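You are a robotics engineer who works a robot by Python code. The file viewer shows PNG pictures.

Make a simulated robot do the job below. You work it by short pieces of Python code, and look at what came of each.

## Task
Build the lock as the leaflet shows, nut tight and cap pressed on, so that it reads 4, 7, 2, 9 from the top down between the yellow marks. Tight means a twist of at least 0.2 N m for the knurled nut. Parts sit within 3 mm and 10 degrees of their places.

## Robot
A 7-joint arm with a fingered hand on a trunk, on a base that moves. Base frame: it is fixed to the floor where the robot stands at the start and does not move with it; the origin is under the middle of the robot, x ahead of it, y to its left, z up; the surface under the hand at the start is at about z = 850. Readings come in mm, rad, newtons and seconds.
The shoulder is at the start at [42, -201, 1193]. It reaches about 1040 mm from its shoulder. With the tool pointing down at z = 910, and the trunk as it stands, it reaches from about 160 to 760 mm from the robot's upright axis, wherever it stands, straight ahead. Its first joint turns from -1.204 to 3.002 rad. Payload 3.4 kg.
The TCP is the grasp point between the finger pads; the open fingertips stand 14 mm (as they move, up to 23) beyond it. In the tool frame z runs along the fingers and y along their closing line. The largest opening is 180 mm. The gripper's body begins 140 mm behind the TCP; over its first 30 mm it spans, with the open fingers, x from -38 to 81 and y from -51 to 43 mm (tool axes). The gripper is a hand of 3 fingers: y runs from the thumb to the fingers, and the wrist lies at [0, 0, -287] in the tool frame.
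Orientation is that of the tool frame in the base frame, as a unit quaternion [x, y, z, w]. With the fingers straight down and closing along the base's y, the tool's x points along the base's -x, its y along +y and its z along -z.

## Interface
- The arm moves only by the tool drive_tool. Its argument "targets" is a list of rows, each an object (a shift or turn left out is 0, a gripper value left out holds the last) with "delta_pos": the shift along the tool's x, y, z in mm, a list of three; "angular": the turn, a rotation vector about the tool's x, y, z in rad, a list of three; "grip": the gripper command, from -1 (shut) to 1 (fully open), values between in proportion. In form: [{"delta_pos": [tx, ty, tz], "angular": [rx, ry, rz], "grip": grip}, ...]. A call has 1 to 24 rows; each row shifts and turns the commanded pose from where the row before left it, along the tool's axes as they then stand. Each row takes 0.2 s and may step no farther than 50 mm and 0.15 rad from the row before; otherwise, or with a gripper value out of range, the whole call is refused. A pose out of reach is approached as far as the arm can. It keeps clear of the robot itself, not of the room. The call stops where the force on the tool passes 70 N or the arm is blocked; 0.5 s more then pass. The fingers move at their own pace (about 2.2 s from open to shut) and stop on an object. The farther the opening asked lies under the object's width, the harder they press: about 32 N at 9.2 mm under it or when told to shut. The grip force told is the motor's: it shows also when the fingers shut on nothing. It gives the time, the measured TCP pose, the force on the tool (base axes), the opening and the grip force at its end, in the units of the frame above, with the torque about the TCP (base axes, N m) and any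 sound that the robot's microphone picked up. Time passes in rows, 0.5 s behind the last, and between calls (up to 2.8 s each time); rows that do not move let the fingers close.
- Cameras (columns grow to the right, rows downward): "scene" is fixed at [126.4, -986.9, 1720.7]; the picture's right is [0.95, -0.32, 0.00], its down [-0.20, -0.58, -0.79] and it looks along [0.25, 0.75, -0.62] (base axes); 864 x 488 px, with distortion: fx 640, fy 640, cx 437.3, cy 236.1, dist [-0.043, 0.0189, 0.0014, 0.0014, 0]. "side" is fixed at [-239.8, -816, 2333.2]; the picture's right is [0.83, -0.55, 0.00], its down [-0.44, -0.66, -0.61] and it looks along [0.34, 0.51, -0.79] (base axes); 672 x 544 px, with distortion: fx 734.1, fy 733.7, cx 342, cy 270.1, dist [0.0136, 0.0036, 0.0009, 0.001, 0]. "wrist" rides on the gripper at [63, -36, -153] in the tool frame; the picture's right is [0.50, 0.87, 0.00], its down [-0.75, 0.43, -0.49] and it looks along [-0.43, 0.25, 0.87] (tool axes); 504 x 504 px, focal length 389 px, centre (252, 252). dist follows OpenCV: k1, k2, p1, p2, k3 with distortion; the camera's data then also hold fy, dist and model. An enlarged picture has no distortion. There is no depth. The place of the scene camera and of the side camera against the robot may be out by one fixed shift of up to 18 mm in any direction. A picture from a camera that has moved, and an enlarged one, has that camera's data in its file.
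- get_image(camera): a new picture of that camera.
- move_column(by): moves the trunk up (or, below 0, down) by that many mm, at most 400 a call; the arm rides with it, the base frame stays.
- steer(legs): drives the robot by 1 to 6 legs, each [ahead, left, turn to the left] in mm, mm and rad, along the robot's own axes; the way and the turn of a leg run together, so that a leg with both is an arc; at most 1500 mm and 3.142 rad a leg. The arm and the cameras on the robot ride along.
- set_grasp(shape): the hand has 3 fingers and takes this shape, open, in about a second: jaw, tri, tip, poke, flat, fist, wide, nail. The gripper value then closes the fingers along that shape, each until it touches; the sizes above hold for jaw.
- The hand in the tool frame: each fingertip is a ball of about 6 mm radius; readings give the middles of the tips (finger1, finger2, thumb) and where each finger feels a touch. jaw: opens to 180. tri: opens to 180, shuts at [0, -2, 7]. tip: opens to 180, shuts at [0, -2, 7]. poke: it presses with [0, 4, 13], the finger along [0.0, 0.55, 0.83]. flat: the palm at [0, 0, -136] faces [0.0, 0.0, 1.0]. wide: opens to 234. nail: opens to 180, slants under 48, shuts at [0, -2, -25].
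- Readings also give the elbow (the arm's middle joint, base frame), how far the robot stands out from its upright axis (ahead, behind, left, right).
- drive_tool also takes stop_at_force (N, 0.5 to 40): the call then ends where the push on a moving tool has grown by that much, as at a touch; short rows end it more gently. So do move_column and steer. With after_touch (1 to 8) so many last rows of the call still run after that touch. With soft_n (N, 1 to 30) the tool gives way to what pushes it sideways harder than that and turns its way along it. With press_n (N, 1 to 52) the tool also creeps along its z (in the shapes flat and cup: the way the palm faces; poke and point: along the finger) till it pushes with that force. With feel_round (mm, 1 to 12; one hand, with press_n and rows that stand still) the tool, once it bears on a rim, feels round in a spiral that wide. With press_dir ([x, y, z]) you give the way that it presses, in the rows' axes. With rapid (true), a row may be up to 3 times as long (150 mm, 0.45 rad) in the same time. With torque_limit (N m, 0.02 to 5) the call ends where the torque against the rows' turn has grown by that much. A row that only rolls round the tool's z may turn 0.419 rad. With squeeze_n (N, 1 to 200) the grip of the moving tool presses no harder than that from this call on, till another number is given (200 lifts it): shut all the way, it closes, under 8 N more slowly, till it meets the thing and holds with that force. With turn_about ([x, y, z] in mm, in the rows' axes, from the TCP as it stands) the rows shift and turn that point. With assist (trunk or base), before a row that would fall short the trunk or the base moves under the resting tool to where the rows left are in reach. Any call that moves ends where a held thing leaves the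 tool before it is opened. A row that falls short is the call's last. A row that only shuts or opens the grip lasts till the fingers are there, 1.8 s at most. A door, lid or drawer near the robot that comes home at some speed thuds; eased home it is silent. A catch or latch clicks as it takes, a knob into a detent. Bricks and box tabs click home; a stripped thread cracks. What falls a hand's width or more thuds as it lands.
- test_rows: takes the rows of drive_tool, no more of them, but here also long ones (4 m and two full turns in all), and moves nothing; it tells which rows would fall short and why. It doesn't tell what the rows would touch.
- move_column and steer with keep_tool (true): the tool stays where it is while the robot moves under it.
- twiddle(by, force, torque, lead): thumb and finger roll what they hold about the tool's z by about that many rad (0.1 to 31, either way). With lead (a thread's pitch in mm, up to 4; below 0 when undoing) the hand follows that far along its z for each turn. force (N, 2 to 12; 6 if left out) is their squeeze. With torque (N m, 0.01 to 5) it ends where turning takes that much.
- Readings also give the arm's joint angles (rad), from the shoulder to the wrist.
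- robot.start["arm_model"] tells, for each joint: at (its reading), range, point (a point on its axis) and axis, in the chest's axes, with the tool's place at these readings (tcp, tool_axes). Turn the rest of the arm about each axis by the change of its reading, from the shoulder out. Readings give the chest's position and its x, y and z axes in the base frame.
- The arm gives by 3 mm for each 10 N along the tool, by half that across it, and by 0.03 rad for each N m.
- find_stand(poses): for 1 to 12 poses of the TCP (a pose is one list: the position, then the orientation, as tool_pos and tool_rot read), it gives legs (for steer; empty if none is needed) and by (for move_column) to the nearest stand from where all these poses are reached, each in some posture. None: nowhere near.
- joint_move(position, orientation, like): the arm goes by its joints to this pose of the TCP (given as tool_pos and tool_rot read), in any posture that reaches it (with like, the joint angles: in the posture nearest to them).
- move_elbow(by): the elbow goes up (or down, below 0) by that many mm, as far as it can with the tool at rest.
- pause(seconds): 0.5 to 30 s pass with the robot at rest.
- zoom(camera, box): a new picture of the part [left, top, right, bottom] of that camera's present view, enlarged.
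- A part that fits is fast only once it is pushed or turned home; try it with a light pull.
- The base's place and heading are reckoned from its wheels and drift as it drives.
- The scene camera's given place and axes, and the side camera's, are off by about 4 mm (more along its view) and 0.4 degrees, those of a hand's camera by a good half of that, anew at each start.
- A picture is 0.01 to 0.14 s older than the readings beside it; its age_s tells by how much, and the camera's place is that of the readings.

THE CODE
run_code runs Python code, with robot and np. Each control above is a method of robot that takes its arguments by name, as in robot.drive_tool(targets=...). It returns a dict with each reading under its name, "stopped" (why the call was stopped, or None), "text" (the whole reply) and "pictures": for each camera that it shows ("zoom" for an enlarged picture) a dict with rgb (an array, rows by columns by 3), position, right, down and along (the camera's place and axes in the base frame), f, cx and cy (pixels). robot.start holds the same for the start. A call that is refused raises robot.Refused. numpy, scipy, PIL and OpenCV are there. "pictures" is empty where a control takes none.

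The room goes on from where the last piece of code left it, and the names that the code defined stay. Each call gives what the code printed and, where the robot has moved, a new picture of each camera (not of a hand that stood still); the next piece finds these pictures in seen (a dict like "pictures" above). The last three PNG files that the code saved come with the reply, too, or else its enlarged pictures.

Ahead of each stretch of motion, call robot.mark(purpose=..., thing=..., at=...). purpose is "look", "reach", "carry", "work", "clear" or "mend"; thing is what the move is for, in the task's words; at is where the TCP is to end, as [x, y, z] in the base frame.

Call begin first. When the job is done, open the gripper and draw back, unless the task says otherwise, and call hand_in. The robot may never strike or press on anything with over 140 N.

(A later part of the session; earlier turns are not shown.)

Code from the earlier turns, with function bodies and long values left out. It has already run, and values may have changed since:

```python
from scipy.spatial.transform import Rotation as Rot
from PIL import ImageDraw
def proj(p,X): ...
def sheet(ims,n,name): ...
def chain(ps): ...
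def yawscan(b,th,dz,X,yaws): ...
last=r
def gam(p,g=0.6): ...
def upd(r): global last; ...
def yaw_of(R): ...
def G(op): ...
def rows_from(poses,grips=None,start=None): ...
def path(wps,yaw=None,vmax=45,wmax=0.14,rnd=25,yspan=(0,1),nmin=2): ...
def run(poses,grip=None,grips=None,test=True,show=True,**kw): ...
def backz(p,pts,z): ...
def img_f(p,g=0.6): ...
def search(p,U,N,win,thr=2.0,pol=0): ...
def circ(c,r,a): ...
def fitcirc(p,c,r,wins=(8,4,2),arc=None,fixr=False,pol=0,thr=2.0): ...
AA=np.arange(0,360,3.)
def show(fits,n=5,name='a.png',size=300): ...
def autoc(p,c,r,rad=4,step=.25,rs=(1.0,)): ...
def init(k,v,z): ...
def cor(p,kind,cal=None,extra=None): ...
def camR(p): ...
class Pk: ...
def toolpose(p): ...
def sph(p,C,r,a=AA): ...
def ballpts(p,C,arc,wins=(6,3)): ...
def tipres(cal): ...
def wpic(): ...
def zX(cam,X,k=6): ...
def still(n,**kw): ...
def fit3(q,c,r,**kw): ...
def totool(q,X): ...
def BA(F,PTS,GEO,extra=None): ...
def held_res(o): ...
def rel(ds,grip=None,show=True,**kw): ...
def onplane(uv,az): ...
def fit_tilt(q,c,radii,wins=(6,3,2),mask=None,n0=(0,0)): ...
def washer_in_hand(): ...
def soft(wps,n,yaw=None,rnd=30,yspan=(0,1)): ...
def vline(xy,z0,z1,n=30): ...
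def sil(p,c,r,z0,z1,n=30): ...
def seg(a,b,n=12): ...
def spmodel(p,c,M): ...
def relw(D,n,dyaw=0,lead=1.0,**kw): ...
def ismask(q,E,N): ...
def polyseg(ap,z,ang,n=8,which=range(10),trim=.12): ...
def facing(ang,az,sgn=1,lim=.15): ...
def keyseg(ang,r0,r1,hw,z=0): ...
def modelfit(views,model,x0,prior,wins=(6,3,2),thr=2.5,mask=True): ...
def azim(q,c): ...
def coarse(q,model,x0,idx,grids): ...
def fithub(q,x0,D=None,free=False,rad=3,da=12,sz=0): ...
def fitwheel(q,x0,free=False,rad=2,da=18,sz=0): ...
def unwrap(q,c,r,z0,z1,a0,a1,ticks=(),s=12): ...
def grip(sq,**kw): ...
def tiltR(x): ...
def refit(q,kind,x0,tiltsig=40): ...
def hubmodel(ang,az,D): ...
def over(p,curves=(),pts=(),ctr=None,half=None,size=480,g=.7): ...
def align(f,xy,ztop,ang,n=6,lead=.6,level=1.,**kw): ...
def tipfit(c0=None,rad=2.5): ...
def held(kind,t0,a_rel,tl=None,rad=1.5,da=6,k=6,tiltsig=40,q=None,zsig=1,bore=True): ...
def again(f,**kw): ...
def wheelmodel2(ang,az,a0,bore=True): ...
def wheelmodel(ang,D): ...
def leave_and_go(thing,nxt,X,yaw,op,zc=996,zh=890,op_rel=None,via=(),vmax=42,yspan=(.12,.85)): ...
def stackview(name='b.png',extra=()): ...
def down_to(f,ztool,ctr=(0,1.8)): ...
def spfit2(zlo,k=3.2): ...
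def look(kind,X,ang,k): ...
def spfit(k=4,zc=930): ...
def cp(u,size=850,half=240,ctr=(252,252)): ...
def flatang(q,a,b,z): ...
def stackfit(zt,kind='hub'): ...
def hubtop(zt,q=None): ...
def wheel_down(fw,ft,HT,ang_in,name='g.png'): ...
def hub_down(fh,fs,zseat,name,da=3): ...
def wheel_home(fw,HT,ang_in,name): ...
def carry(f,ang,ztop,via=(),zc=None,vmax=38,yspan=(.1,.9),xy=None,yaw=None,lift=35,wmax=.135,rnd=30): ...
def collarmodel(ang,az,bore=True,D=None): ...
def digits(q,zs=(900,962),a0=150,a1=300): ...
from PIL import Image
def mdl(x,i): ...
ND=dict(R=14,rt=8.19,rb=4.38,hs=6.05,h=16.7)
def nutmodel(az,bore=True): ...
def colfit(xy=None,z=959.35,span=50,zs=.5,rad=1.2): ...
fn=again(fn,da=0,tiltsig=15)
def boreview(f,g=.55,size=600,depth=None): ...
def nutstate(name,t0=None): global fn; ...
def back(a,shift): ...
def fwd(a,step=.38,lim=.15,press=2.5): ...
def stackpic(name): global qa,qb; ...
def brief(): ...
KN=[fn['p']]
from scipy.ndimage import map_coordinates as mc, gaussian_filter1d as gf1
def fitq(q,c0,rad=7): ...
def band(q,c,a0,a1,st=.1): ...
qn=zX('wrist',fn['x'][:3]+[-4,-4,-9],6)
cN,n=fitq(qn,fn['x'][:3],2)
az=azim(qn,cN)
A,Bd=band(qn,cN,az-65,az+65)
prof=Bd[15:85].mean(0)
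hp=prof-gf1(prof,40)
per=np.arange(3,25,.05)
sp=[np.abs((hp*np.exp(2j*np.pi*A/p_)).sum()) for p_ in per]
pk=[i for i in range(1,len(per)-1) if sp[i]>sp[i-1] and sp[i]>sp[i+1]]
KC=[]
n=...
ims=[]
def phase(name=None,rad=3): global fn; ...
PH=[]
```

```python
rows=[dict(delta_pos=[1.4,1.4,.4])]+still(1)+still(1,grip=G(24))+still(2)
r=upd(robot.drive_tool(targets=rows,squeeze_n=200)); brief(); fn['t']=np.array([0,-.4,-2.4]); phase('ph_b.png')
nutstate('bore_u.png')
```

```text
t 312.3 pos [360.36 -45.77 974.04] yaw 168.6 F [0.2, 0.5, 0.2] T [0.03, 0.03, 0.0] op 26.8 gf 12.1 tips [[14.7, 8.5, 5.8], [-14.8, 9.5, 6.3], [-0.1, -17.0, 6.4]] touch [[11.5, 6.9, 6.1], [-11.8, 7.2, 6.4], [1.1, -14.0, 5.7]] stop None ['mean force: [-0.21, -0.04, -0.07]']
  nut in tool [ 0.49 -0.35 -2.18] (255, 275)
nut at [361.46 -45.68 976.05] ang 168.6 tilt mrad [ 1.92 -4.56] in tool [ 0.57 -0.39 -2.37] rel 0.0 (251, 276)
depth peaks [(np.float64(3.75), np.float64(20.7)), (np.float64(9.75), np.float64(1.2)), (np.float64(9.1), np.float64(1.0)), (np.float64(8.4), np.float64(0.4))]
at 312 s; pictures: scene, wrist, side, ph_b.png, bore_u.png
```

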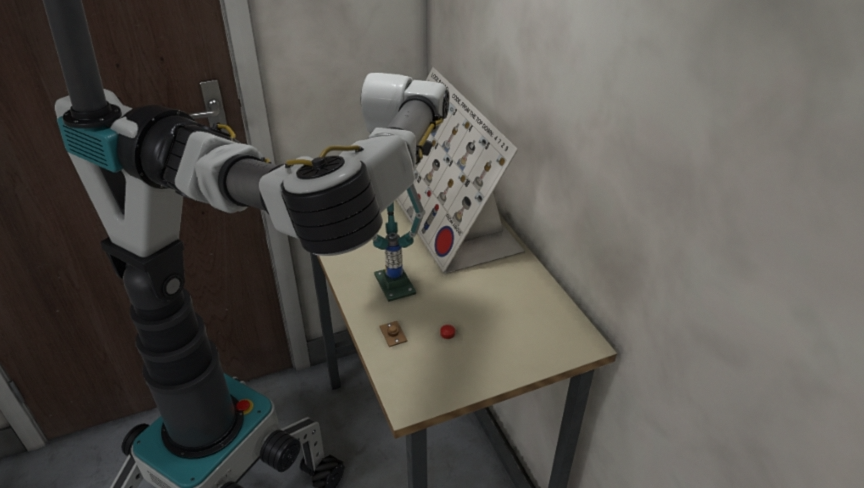

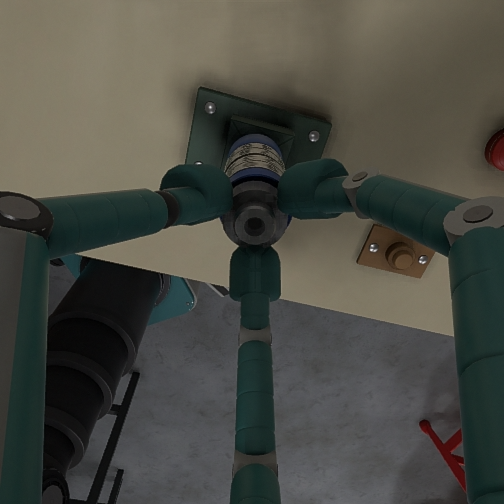

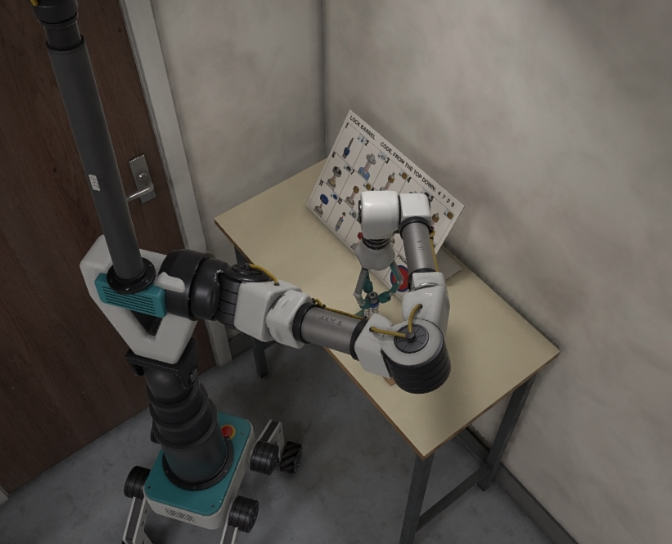

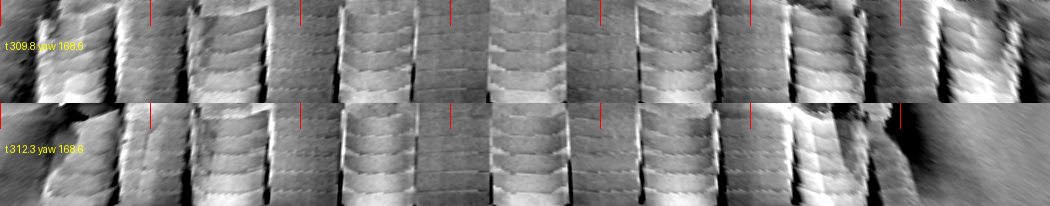

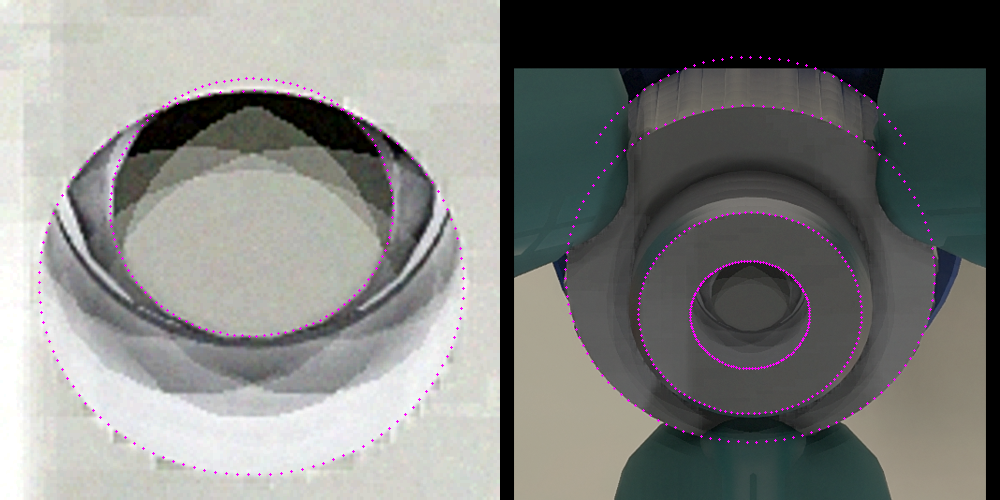

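```python
robot.mark(purpose="work",thing="knurled nut",at=[360.4,-45.8,974])
for i in range(2):
    r=upd(robot.drive_tool(targets=[dict(angular=[0,0,.1])]*2,torque_limit=.35)); brief(); phase('ph_c.png')
    if r['stopped'] or np.hypot(*r['wrist_force'][:2])>4 or r['torque'][2]>.2: break
```

```text
t 313.4 pos [360.1  -45.93 973.81] yaw 157.2 F [-2.2, 1.2, -0.8] T [0.05, 0.02, 0.15] op 27.0 gf 11.5 tips [[16.0, 7.1, 5.8], [-13.4, 10.4, 6.0], [-0.1, -17.0, 6.4]] touch [[13.3, 6.8, 6.5], [-11.0, 7.9, 5.9], [1.2, -13.8, 5.9]] stop None []
  nut in tool [ 1.3  -0.3  -2.39] (267, 287)
t 314.4 pos [361.02 -47.36 973.91] yaw 145.9 F [1.9, -1.2, 1.0] T [-0.01, 0.0, 0.21] op 27.0 gf 10.9 tips [[14.6, 6.1, 6.3], [-15.4, 12.2, 6.6], [-0.1, -17.0, 6.4]] touch [[11.1, 5.2, 5.8], [-11.8, 9.0, 7.5], [0.4, -14.1, 6.0]] stop None []
  nut in tool [-1.53 -0.47 -2.21] (236, 270)
at 314 s; pictures: scene, wrist, side, ph_c.png
```

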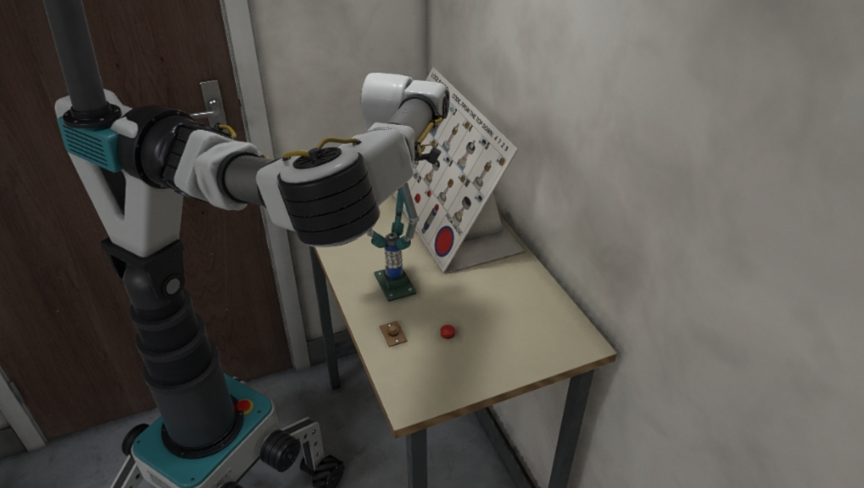

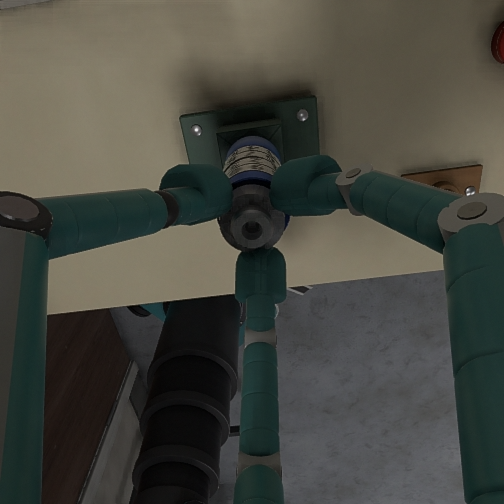

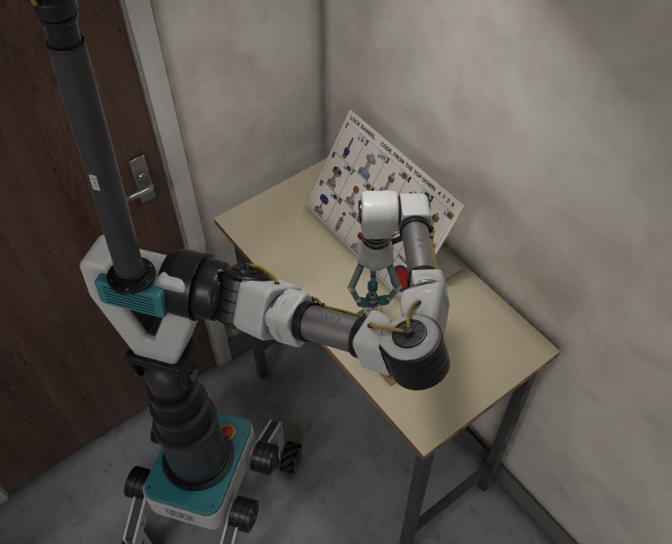

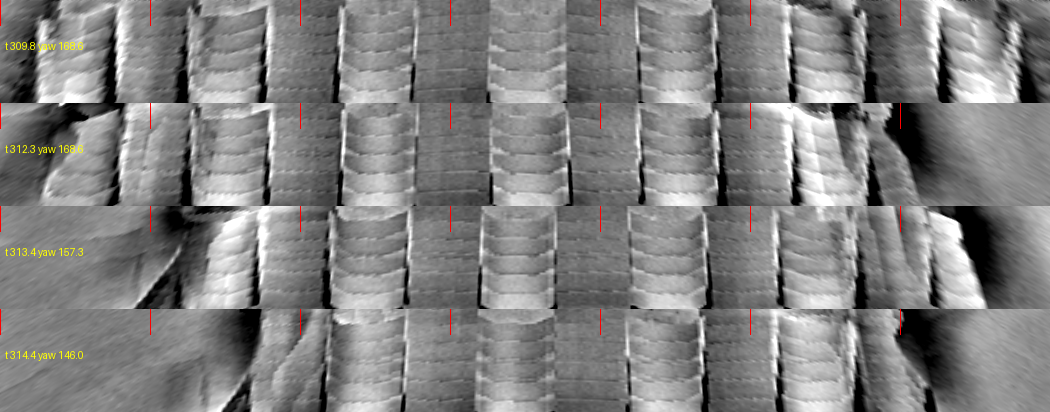

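```python
r=upd(robot.drive_tool(targets=[dict(angular=[0,0,.07])]*3)); brief(); phase('ph_d.png',rad=4)
```

```text
t 315.7 pos [359.64 -46.96 974.64] yaw 133.5 F [-2.1, 0.1, 1.9] T [0.0, -0.01, 0.02] op 26.8 gf 10.5 tips [[10.8, 10.6, 5.9], [-13.3, 3.9, 5.1], [0.1, -20.1, 6.9]] touch [[8.9, 8.0, 5.9], [-9.6, 2.6, 6.2], [0.0, -17.3, 6.4]] stop None []
  nut in tool [-1.53 -2.38 -2.35] (40, 85)
at 316 s; pictures: scene, wrist, side, ph_d.png
```

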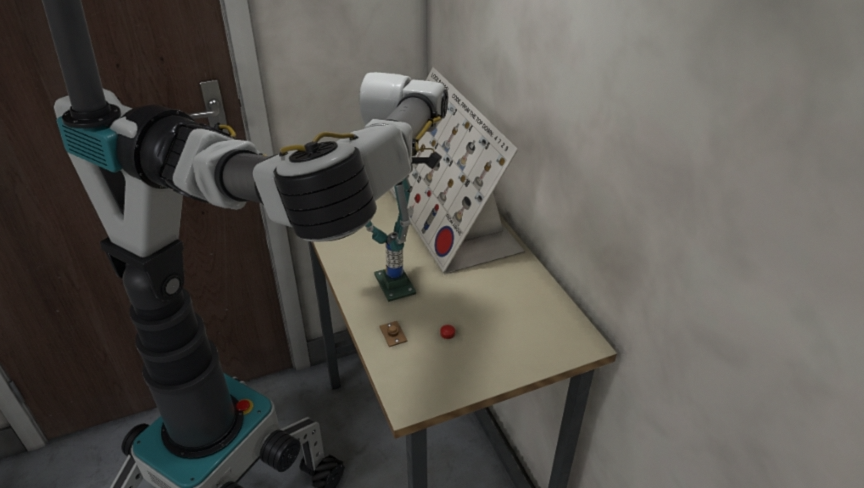

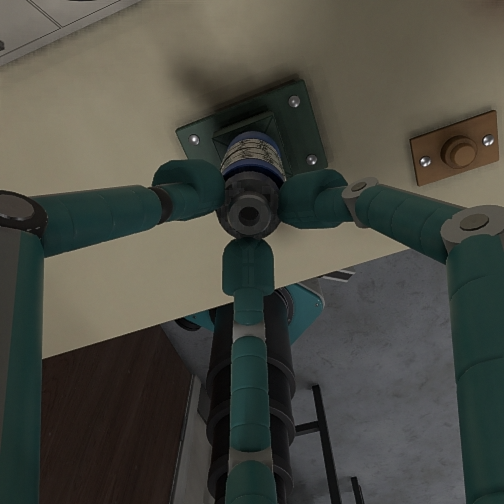

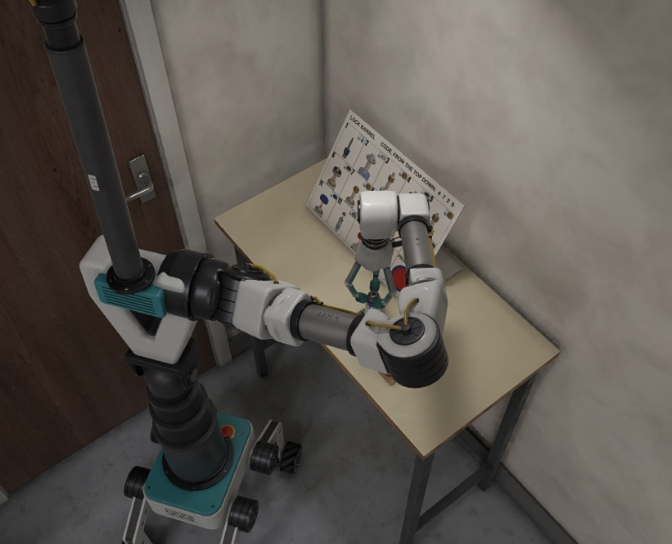

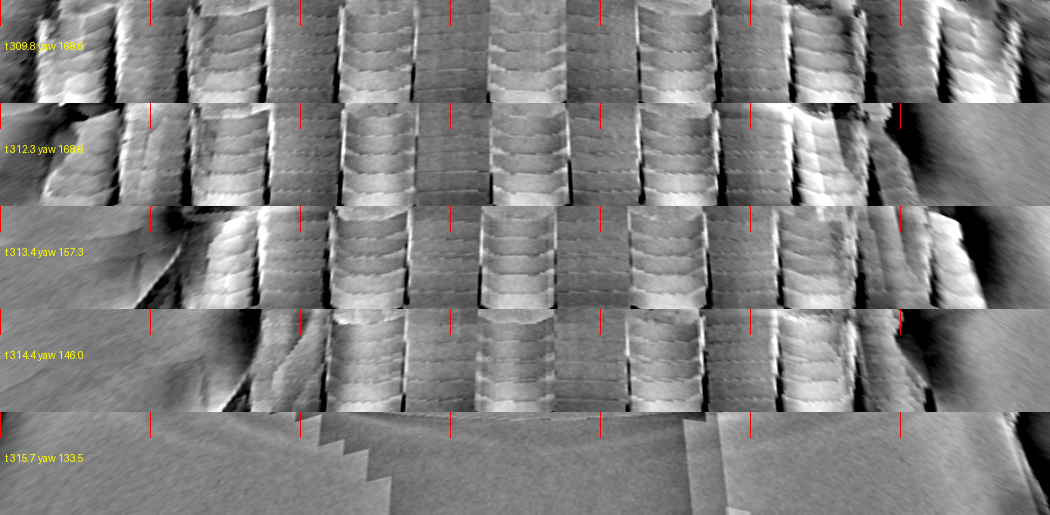

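```python
fn['t']=np.array([-1.5,-4.5,-2.3]); phase(rad=4)
r=upd(robot.drive_tool(targets=still(1,grip=G(36)))); brief(); fn['t']=np.array([-0.5,-1.5,-2.3]); phase('ph_e.png',rad=5)
nutstate('bore_v.png')
```

```text
nut in tool [ 3.38 -4.64 -2.19] (184, 253)
t 316.8 pos [359.99 -46.21 973.03] yaw 133.6 F [-0.6, -0.2, -0.4] T [0.01, -0.01, 0.0] op 34.2 gf 0.1 tips [[14.6, 13.6, 6.1], [-17.1, 6.6, 6.1], [0.0, -24.0, 7.1]] touch None stop None ['mean force: [-1.38, 0.02, 0.7]']
  nut in tool [ 1.94 -1.68 -3.48] (239, 313)
nut at [362.35 -46.63 975.97] ang 133.6 tilt mrad [-3.41 15.26] in tool [ 1.79 -1.59 -3.1 ] rel 0.0 (298, 313)
depth peaks [(np.float64(3.7), np.float64(21.1)), (np.float64(9.25), np.float64(0.5)), (np.float64(5.75), np.float64(0.5)), (np.float64(8.75), np.float64(0.5))]
at 317 s; pictures: scene, wrist, side, ph_e.png, bore_v.png
```

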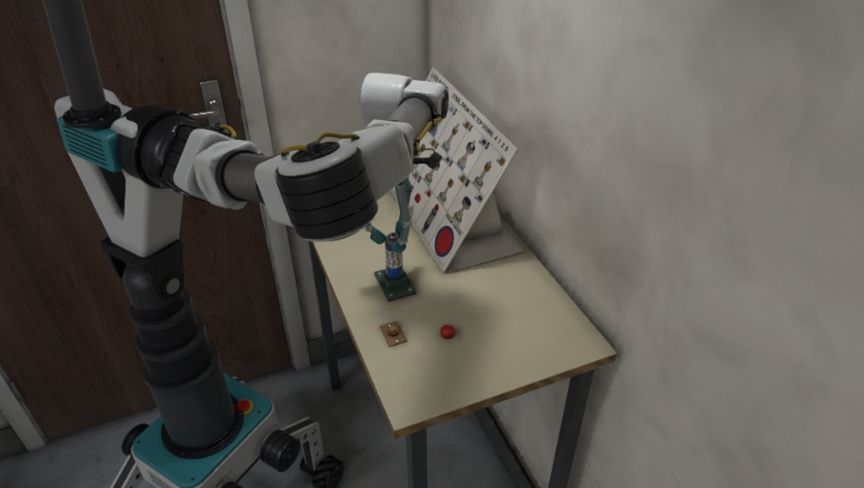

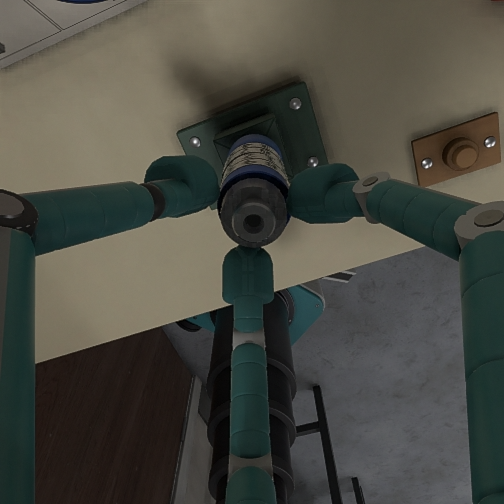

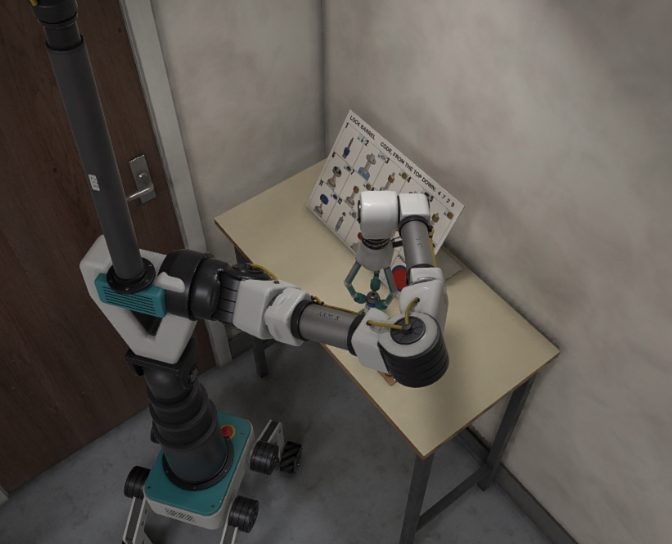

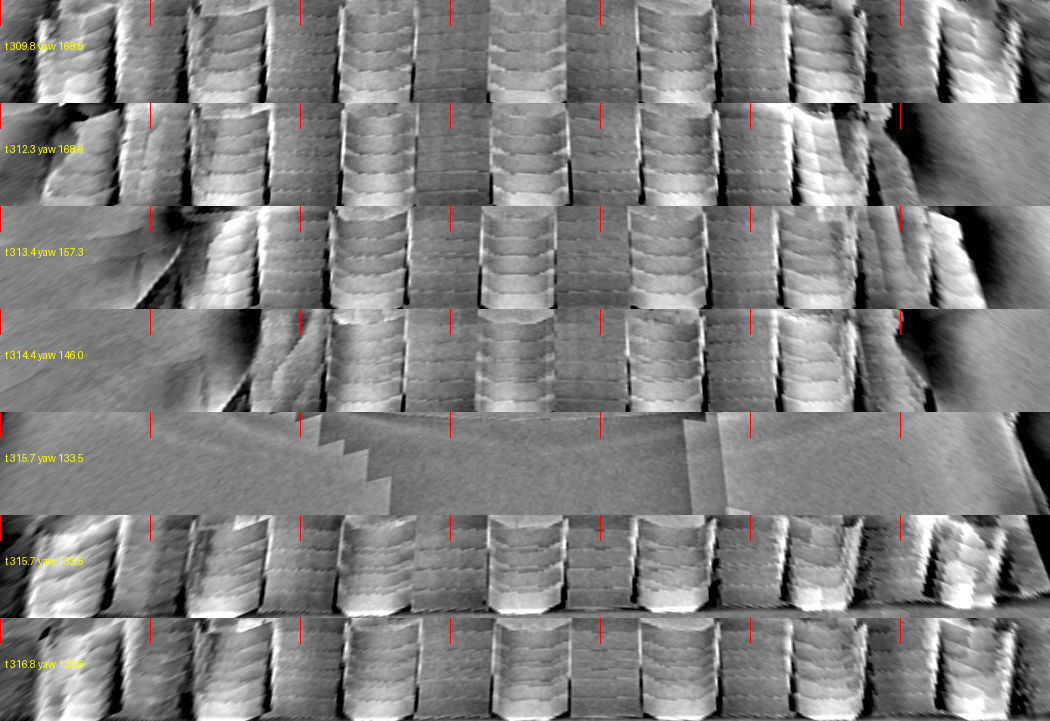

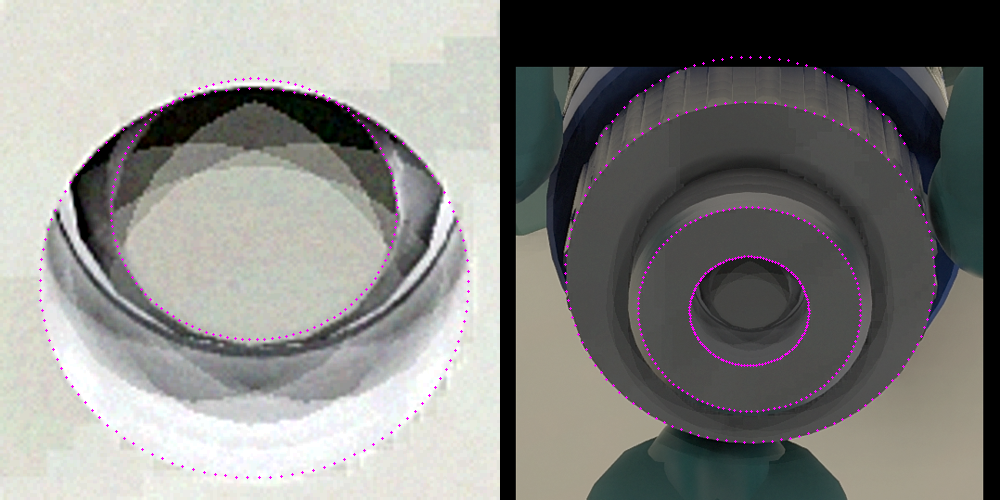

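```python
r=upd(robot.drive_tool(targets=[dict(delta_pos=[0.6,0,0],grip=G(40))]+still(2))); brief(); fn['t']=np.array([0.5,-.5,-3]); phase(rad=4)
nutstate('bore_w.png')
```

```text
t 317.8 pos [361.11 -46.3  973.79] yaw 133.6 F [0.2, 0.9, -0.3] T [0.0, 0.02, 0.0] op 40.4 gf 0.1 tips [[22.0, 14.7, 7.4], [-21.9, 12.8, 7.6], [-0.2, -25.7, 6.8]] touch None stop None ['mean force: [-0.05, 0.08, 0.21]']
  nut in tool [-0.19  0.46 -2.39] (297, 317)
nut at [360.81 -46.69 976.63] ang 133.6 tilt mrad [-2.5  -3.75] in tool [-0.13  0.42 -2.55] rel 0.0 (303, 325)
depth peaks [(np.float64(4.2), np.float64(15.1)), (np.float64(9.55), np.float64(1.4)), (np.float64(9.25), np.float64(1.4)), (np.float64(7.7), np.float64(0.6))]
at 318 s; pictures: scene, wrist, side, bore_w.png
```

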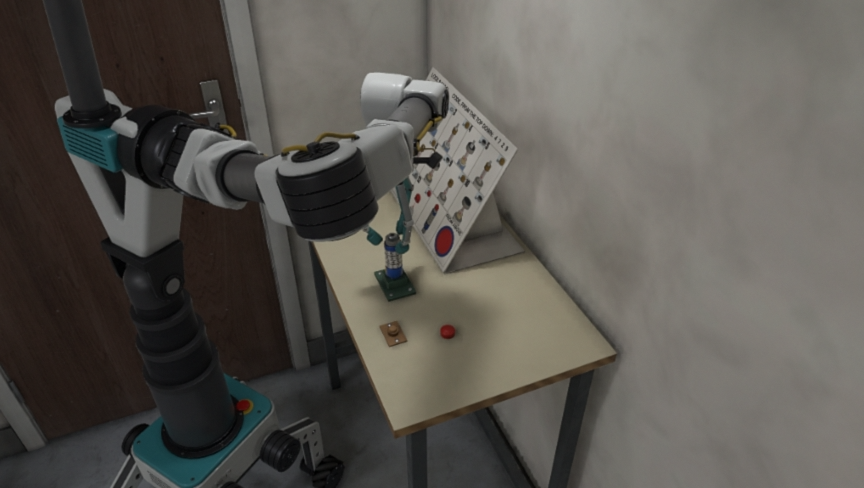

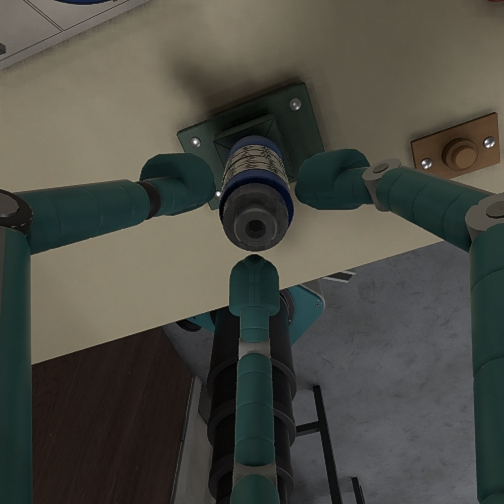

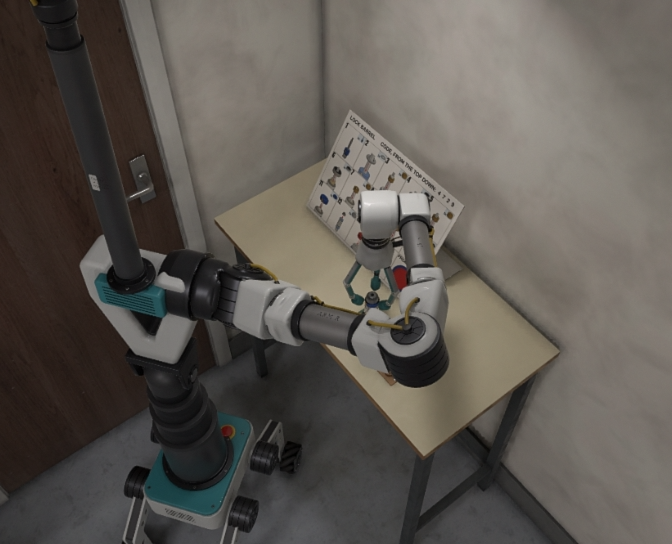

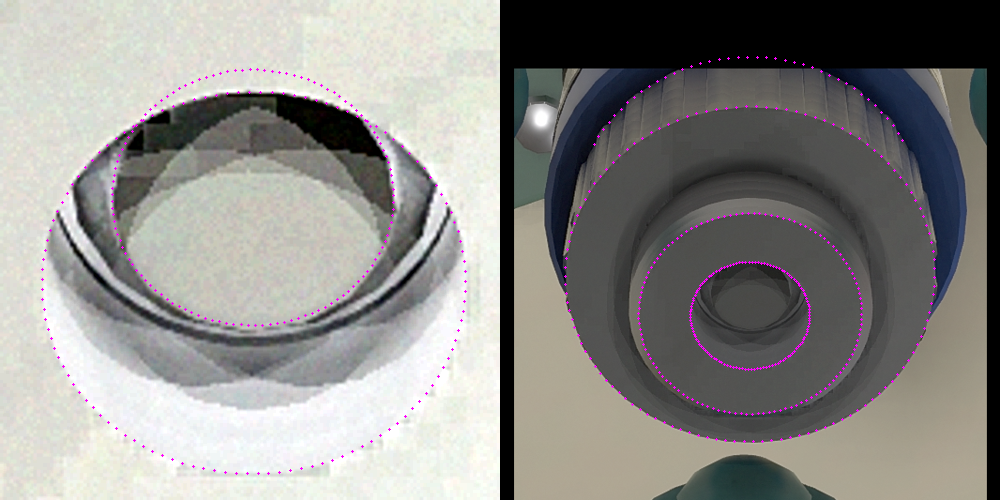

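```python
r=upd(robot.drive_tool(targets=[dict(delta_pos=[0,.6,.2],grip=G(21.5))]+still(3),squeeze_n=200)); brief(); fn['t']=np.array([0.,-.2,-2.6]); phase(rad=3)
tips=np.array(r['fingertips']); print(np.hypot(tips[:,0],tips[:,1]))
if np.hypot(tips[:,0],tips[:,1]).mean()>15 and r['opening']>21:
    r=upd(robot.drive_tool(targets=[dict(angular=[0,0,.07])]*3,torque_limit=.3)); brief(); phase(rad=3)
sheet(PH[-4:],1,'ph_f.png')
nutstate('bore_x.png')
```

```text
t 319.5 pos [359.7  -47.27 973.03] yaw 133.6 F [-0.2, 0.4, -0.4] T [0.0, 0.03, 0.02] op 25.7 gf 11.0 tips [[14.5, 7.7, 5.8], [-13.1, 8.0, 5.5], [-0.8, -15.5, 5.4]] touch [[11.5, 7.4, 6.2], [-11.4, 7.6, 6.4], [0.3, -13.9, 6.5]] stop None ['mean force: [-0.5, 0.58, 0.12]']
  nut in tool [ 0.57 -0.74 -2.76] (227, 240)
[16.42 15.35 15.52]
t 320.7 pos [359.97 -47.88 973.53] yaw 121.9 F [-1.0, 0.4, 0.0] T [-0.02, 0.03, 0.07] op 25.9 gf 15.6 tips [[13.8, 4.7, 6.5], [-11.4, 9.4, 5.9], [-0.8, -15.5, 5.4]] touch [[12.2, 5.2, 6.3], [-11.2, 9.3, 6.4], [0.0, -13.0, 4.9]] stop None []
  nut in tool [-0.35 -0.65 -2.53] (245, 260)
nut at [360.45 -47.64 975.91] ang 121.8 tilt mrad [-3.45 -3.12] in tool [-0.3  -0.68 -2.65] rel 0.0 (247, 260)
depth peaks [(np.float64(3.8), np.float64(21.2)), (np.float64(9.8), np.float64(1.1)), (np.float64(9.35), np.float64(1.0)), (np.float64(9.05), np.float64(1.0))]
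at 321 s; pictures: scene, wrist, side, ph_f.png, bore_x.png
```

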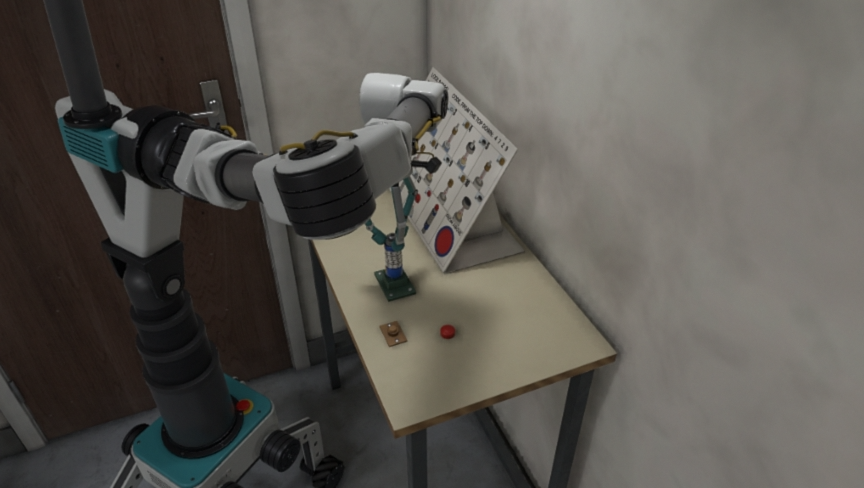

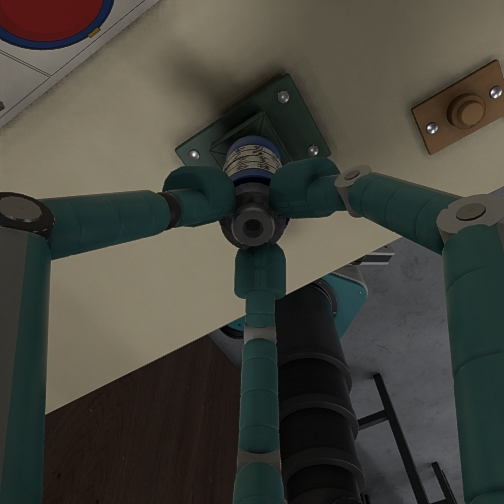

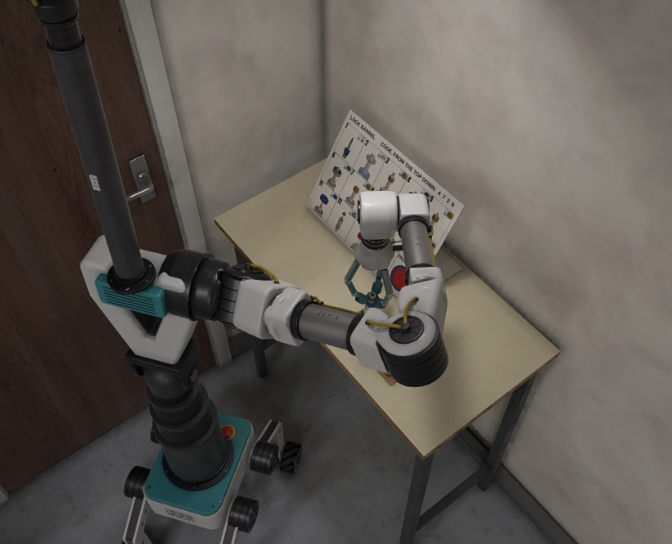

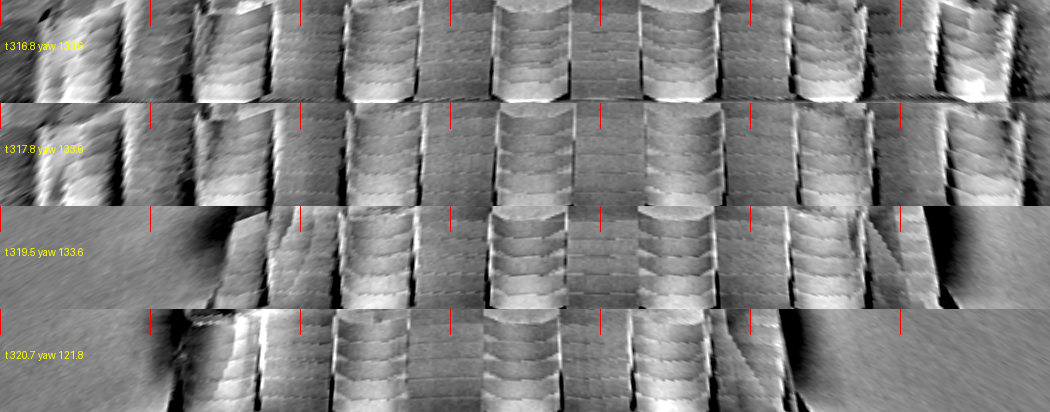

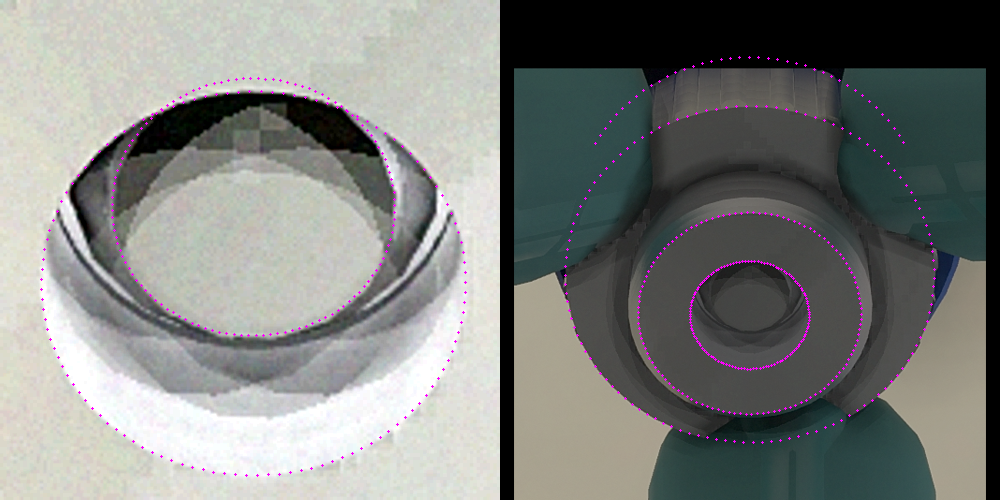

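```python
for i in range(2):
    r=upd(robot.pause(seconds=.5)); brief()
print(robot.start['text'] if 'text' in robot.start else robot.start.keys())
```

```text
t 321.2 pos [359.95 -47.89 973.54] yaw 121.9 F [0.3, -0.3, 0.1] T [-0.03, 0.03, 0.11] op 26.3 gf 16.0 tips [[12.7, 6.0, 4.9], [-13.5, 9.9, 5.3], [-0.8, -15.5, 5.4]] touch [[11.8, 5.5, 5.2], [-11.2, 8.2, 5.9], [-0.9, -13.5, 5.8]] stop None ['mean force: [0.18, -0.36, -0.16]']
t 321.7 pos [360.03 -48.13 973.74] yaw 122.0 F [0.4, -1.7, -0.2] T [0.06, 0.04, 0.18] op 25.6 gf 15.1 tips [[13.0, 5.9, 5.6], [-12.9, 9.3, 5.9], [-0.8, -15.5, 5.4]] touch [[10.7, 4.8, 6.2], [-12.3, 7.2, 5.8], [0.0, -14.5, 6.0]] stop None ['mean force: [0.1, -0.95, 0.02]']
time: 0.0
tool_pos: [394.8, -201.3, 1197.7]
tool_rot: [0.001, 1.0, 0.001, 0.0]
wrist_force: [0.4, 1.2, -0.1]
torque: [0.02, 0.0, 0.01]
opening: 179.9
grasp_force: 0.0
shape: jaw
fingertips: [[82.8, 47.5, 6.8], [-82.3, 47.8, 7.2], [0.2, -96.0, 7.6]]
joint angles: [-0.04, 2.525, 0.408, 1.887, -0.618, 1.435, 2.087]
elbow: [108.1, -412.1, 1507.4]
trunk travel left (down, up): [-300.0, 242.0]
robot x, y, heading: [-0.9, 1.2, -0.003]
stands out: [489.0, 268.0, 260.0, 503.0]
chest position: [24.2, -5.2, 1193.2]
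chest axes: [[0.9973, 0.0003, -0.0741], [0.0, 1.0, 0.0042], [0.0741, -0.0042, 0.9972]]
at 322 s; pictures: scene, wrist, side
```

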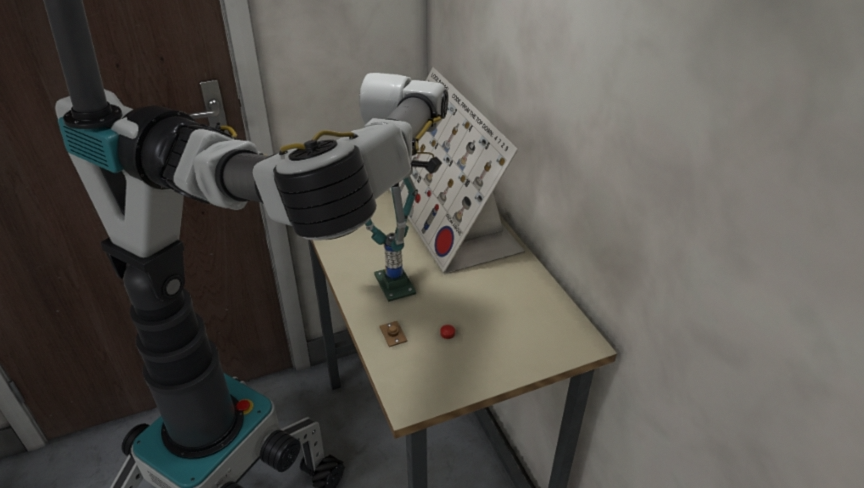

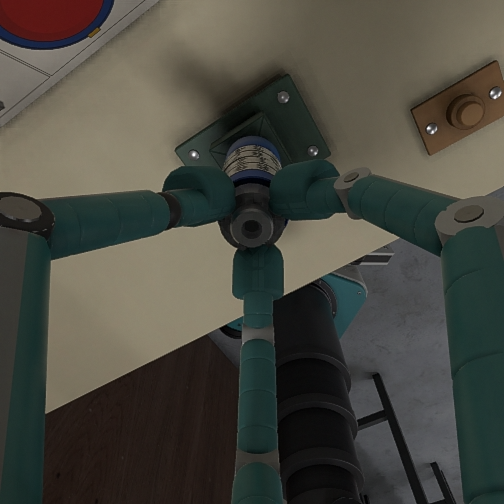

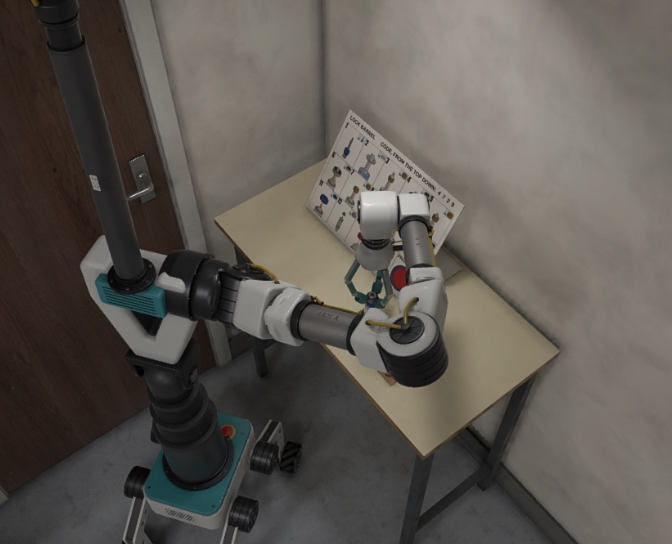

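```python
for i in range(6):
    r=upd(robot.pause(seconds=.5)); brief()
    if r['torque'][2]>=.3 or r['torque'][2]<.08 or np.hypot(*r['wrist_force'][:2])>5: break
fn['t']=np.array([-.5,-.7,-2.6]); phase(rad=4); sheet(PH[-4:],1,'ph_g.png')
```

```text
t 322.2 pos [360.   -48.12 973.64] yaw 122.0 F [0.8, -1.5, 0.4] T [-0.01, 0.02, 0.19] op 25.9 gf 15.6 tips [[13.0, 5.9, 5.6], [-12.9, 9.3, 5.9], [-0.2, -15.9, 4.9]] touch [[11.5, 5.4, 6.0], [-12.2, 8.1, 6.4], [0.5, -14.0, 5.1]] stop None ['mean force: [0.04, -1.45, 0.06]']
t 322.8 pos [359.25 -47.29 973.79] yaw 122.0 F [-0.6, -2.3, -0.1] T [0.01, -0.03, 0.12] op 25.6 gf 16.8 tips [[2.4, 14.6, 4.1], [-12.6, 7.6, 5.6], [0.0, -17.6, 5.6]] touch [[2.1, 10.1, 4.1], [-12.1, 6.0, 5.8], [0.3, -16.6, 6.3]] stop None ['mean force: [-0.69, -1.82, 0.0]']
t 323.3 pos [358.62 -47.34 973.77] yaw 121.8 F [-2.0, -0.9, -0.6] T [0.02, -0.06, 0.03] op 26.3 gf 11.8 tips [[4.7, 10.9, 3.4], [-12.1, 5.3, 4.1], [0.2, -19.6, 7.1]] touch [[3.9, 8.3, 5.7], [-10.9, 3.7, 4.8], [-0.6, -19.1, 6.1]] stop None ['mean force: [-0.95, -1.33, -0.35]']
  nut in tool [ 0.42 -5.21 -2.77] (72, 138)
at 323 s; pictures: scene, wrist, side, ph_g.png
```

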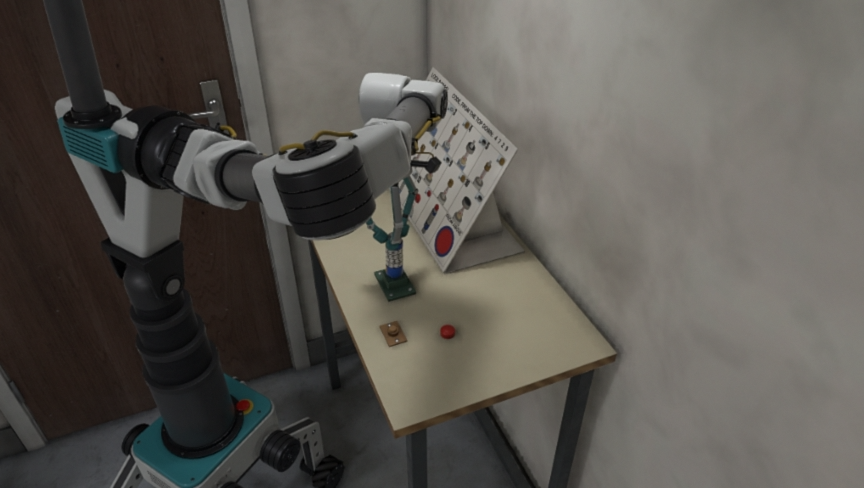

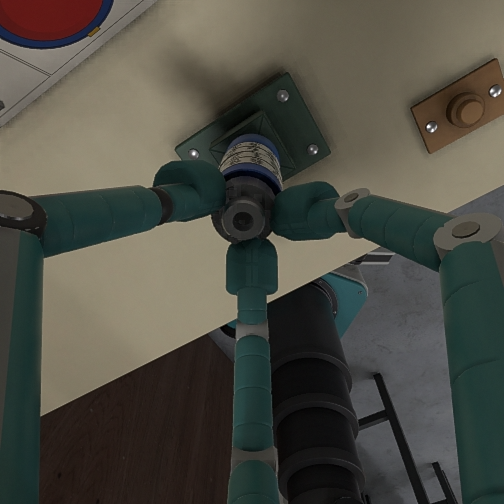

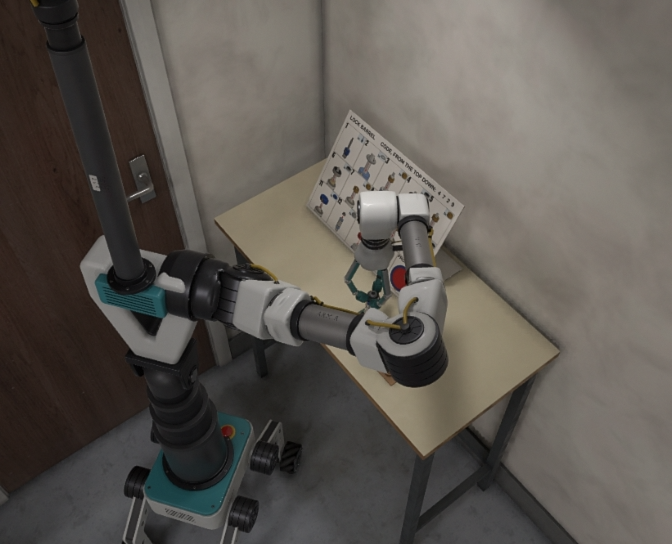

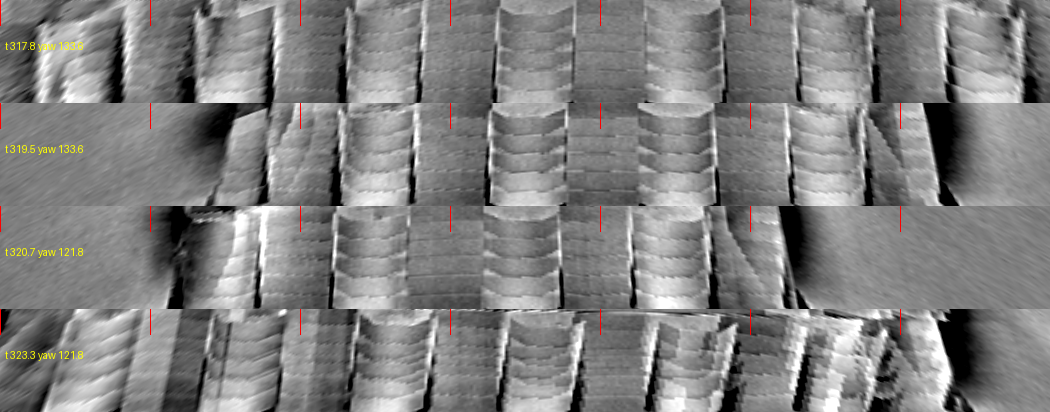

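```python
robot.mark(purpose="mend",thing="knurled nut",at=[360,-47,973.5])
r=upd(robot.drive_tool(targets=still(1,grip=G(44))+still(3))); brief(); fn['t']=np.array([0,-.3,-2.6]); phase(rad=4); sheet(PH[-3:],1,'ph_h.png')
nutstate('bore_y.png'); stackpic('slip_e.png')
```

```text
t 325.0 pos [360.42 -47.12 973.46] yaw 121.7 F [0.4, 0.0, 0.6] T [0.02, 0.01, 0.03] op 44.7 gf 0.1 tips [[25.9, 15.0, 6.4], [-24.3, 13.2, 7.0], [0.3, -27.4, 7.1]] touch None stop None ['mean force: [-0.76, -0.27, -0.11]']
  nut in tool [-0.64 -0.12 -2.32] (300, 317)
nut at [359.95 -46.45 976.07] ang 121.6 tilt mrad [-2.93 -2.69] in tool [-0.59 -0.15 -2.45] rel 0.0 (320, 343)
depth peaks [(np.float64(4.2), np.float64(14.2)), (np.float64(3.6), np.float64(8.9)), (np.float64(9.8), np.float64(1.2)), (np.float64(9.25), np.float64(1.0))]
at 325 s; pictures: scene, wrist, side, ph_h.png, bore_y.png, slip_e.png
```

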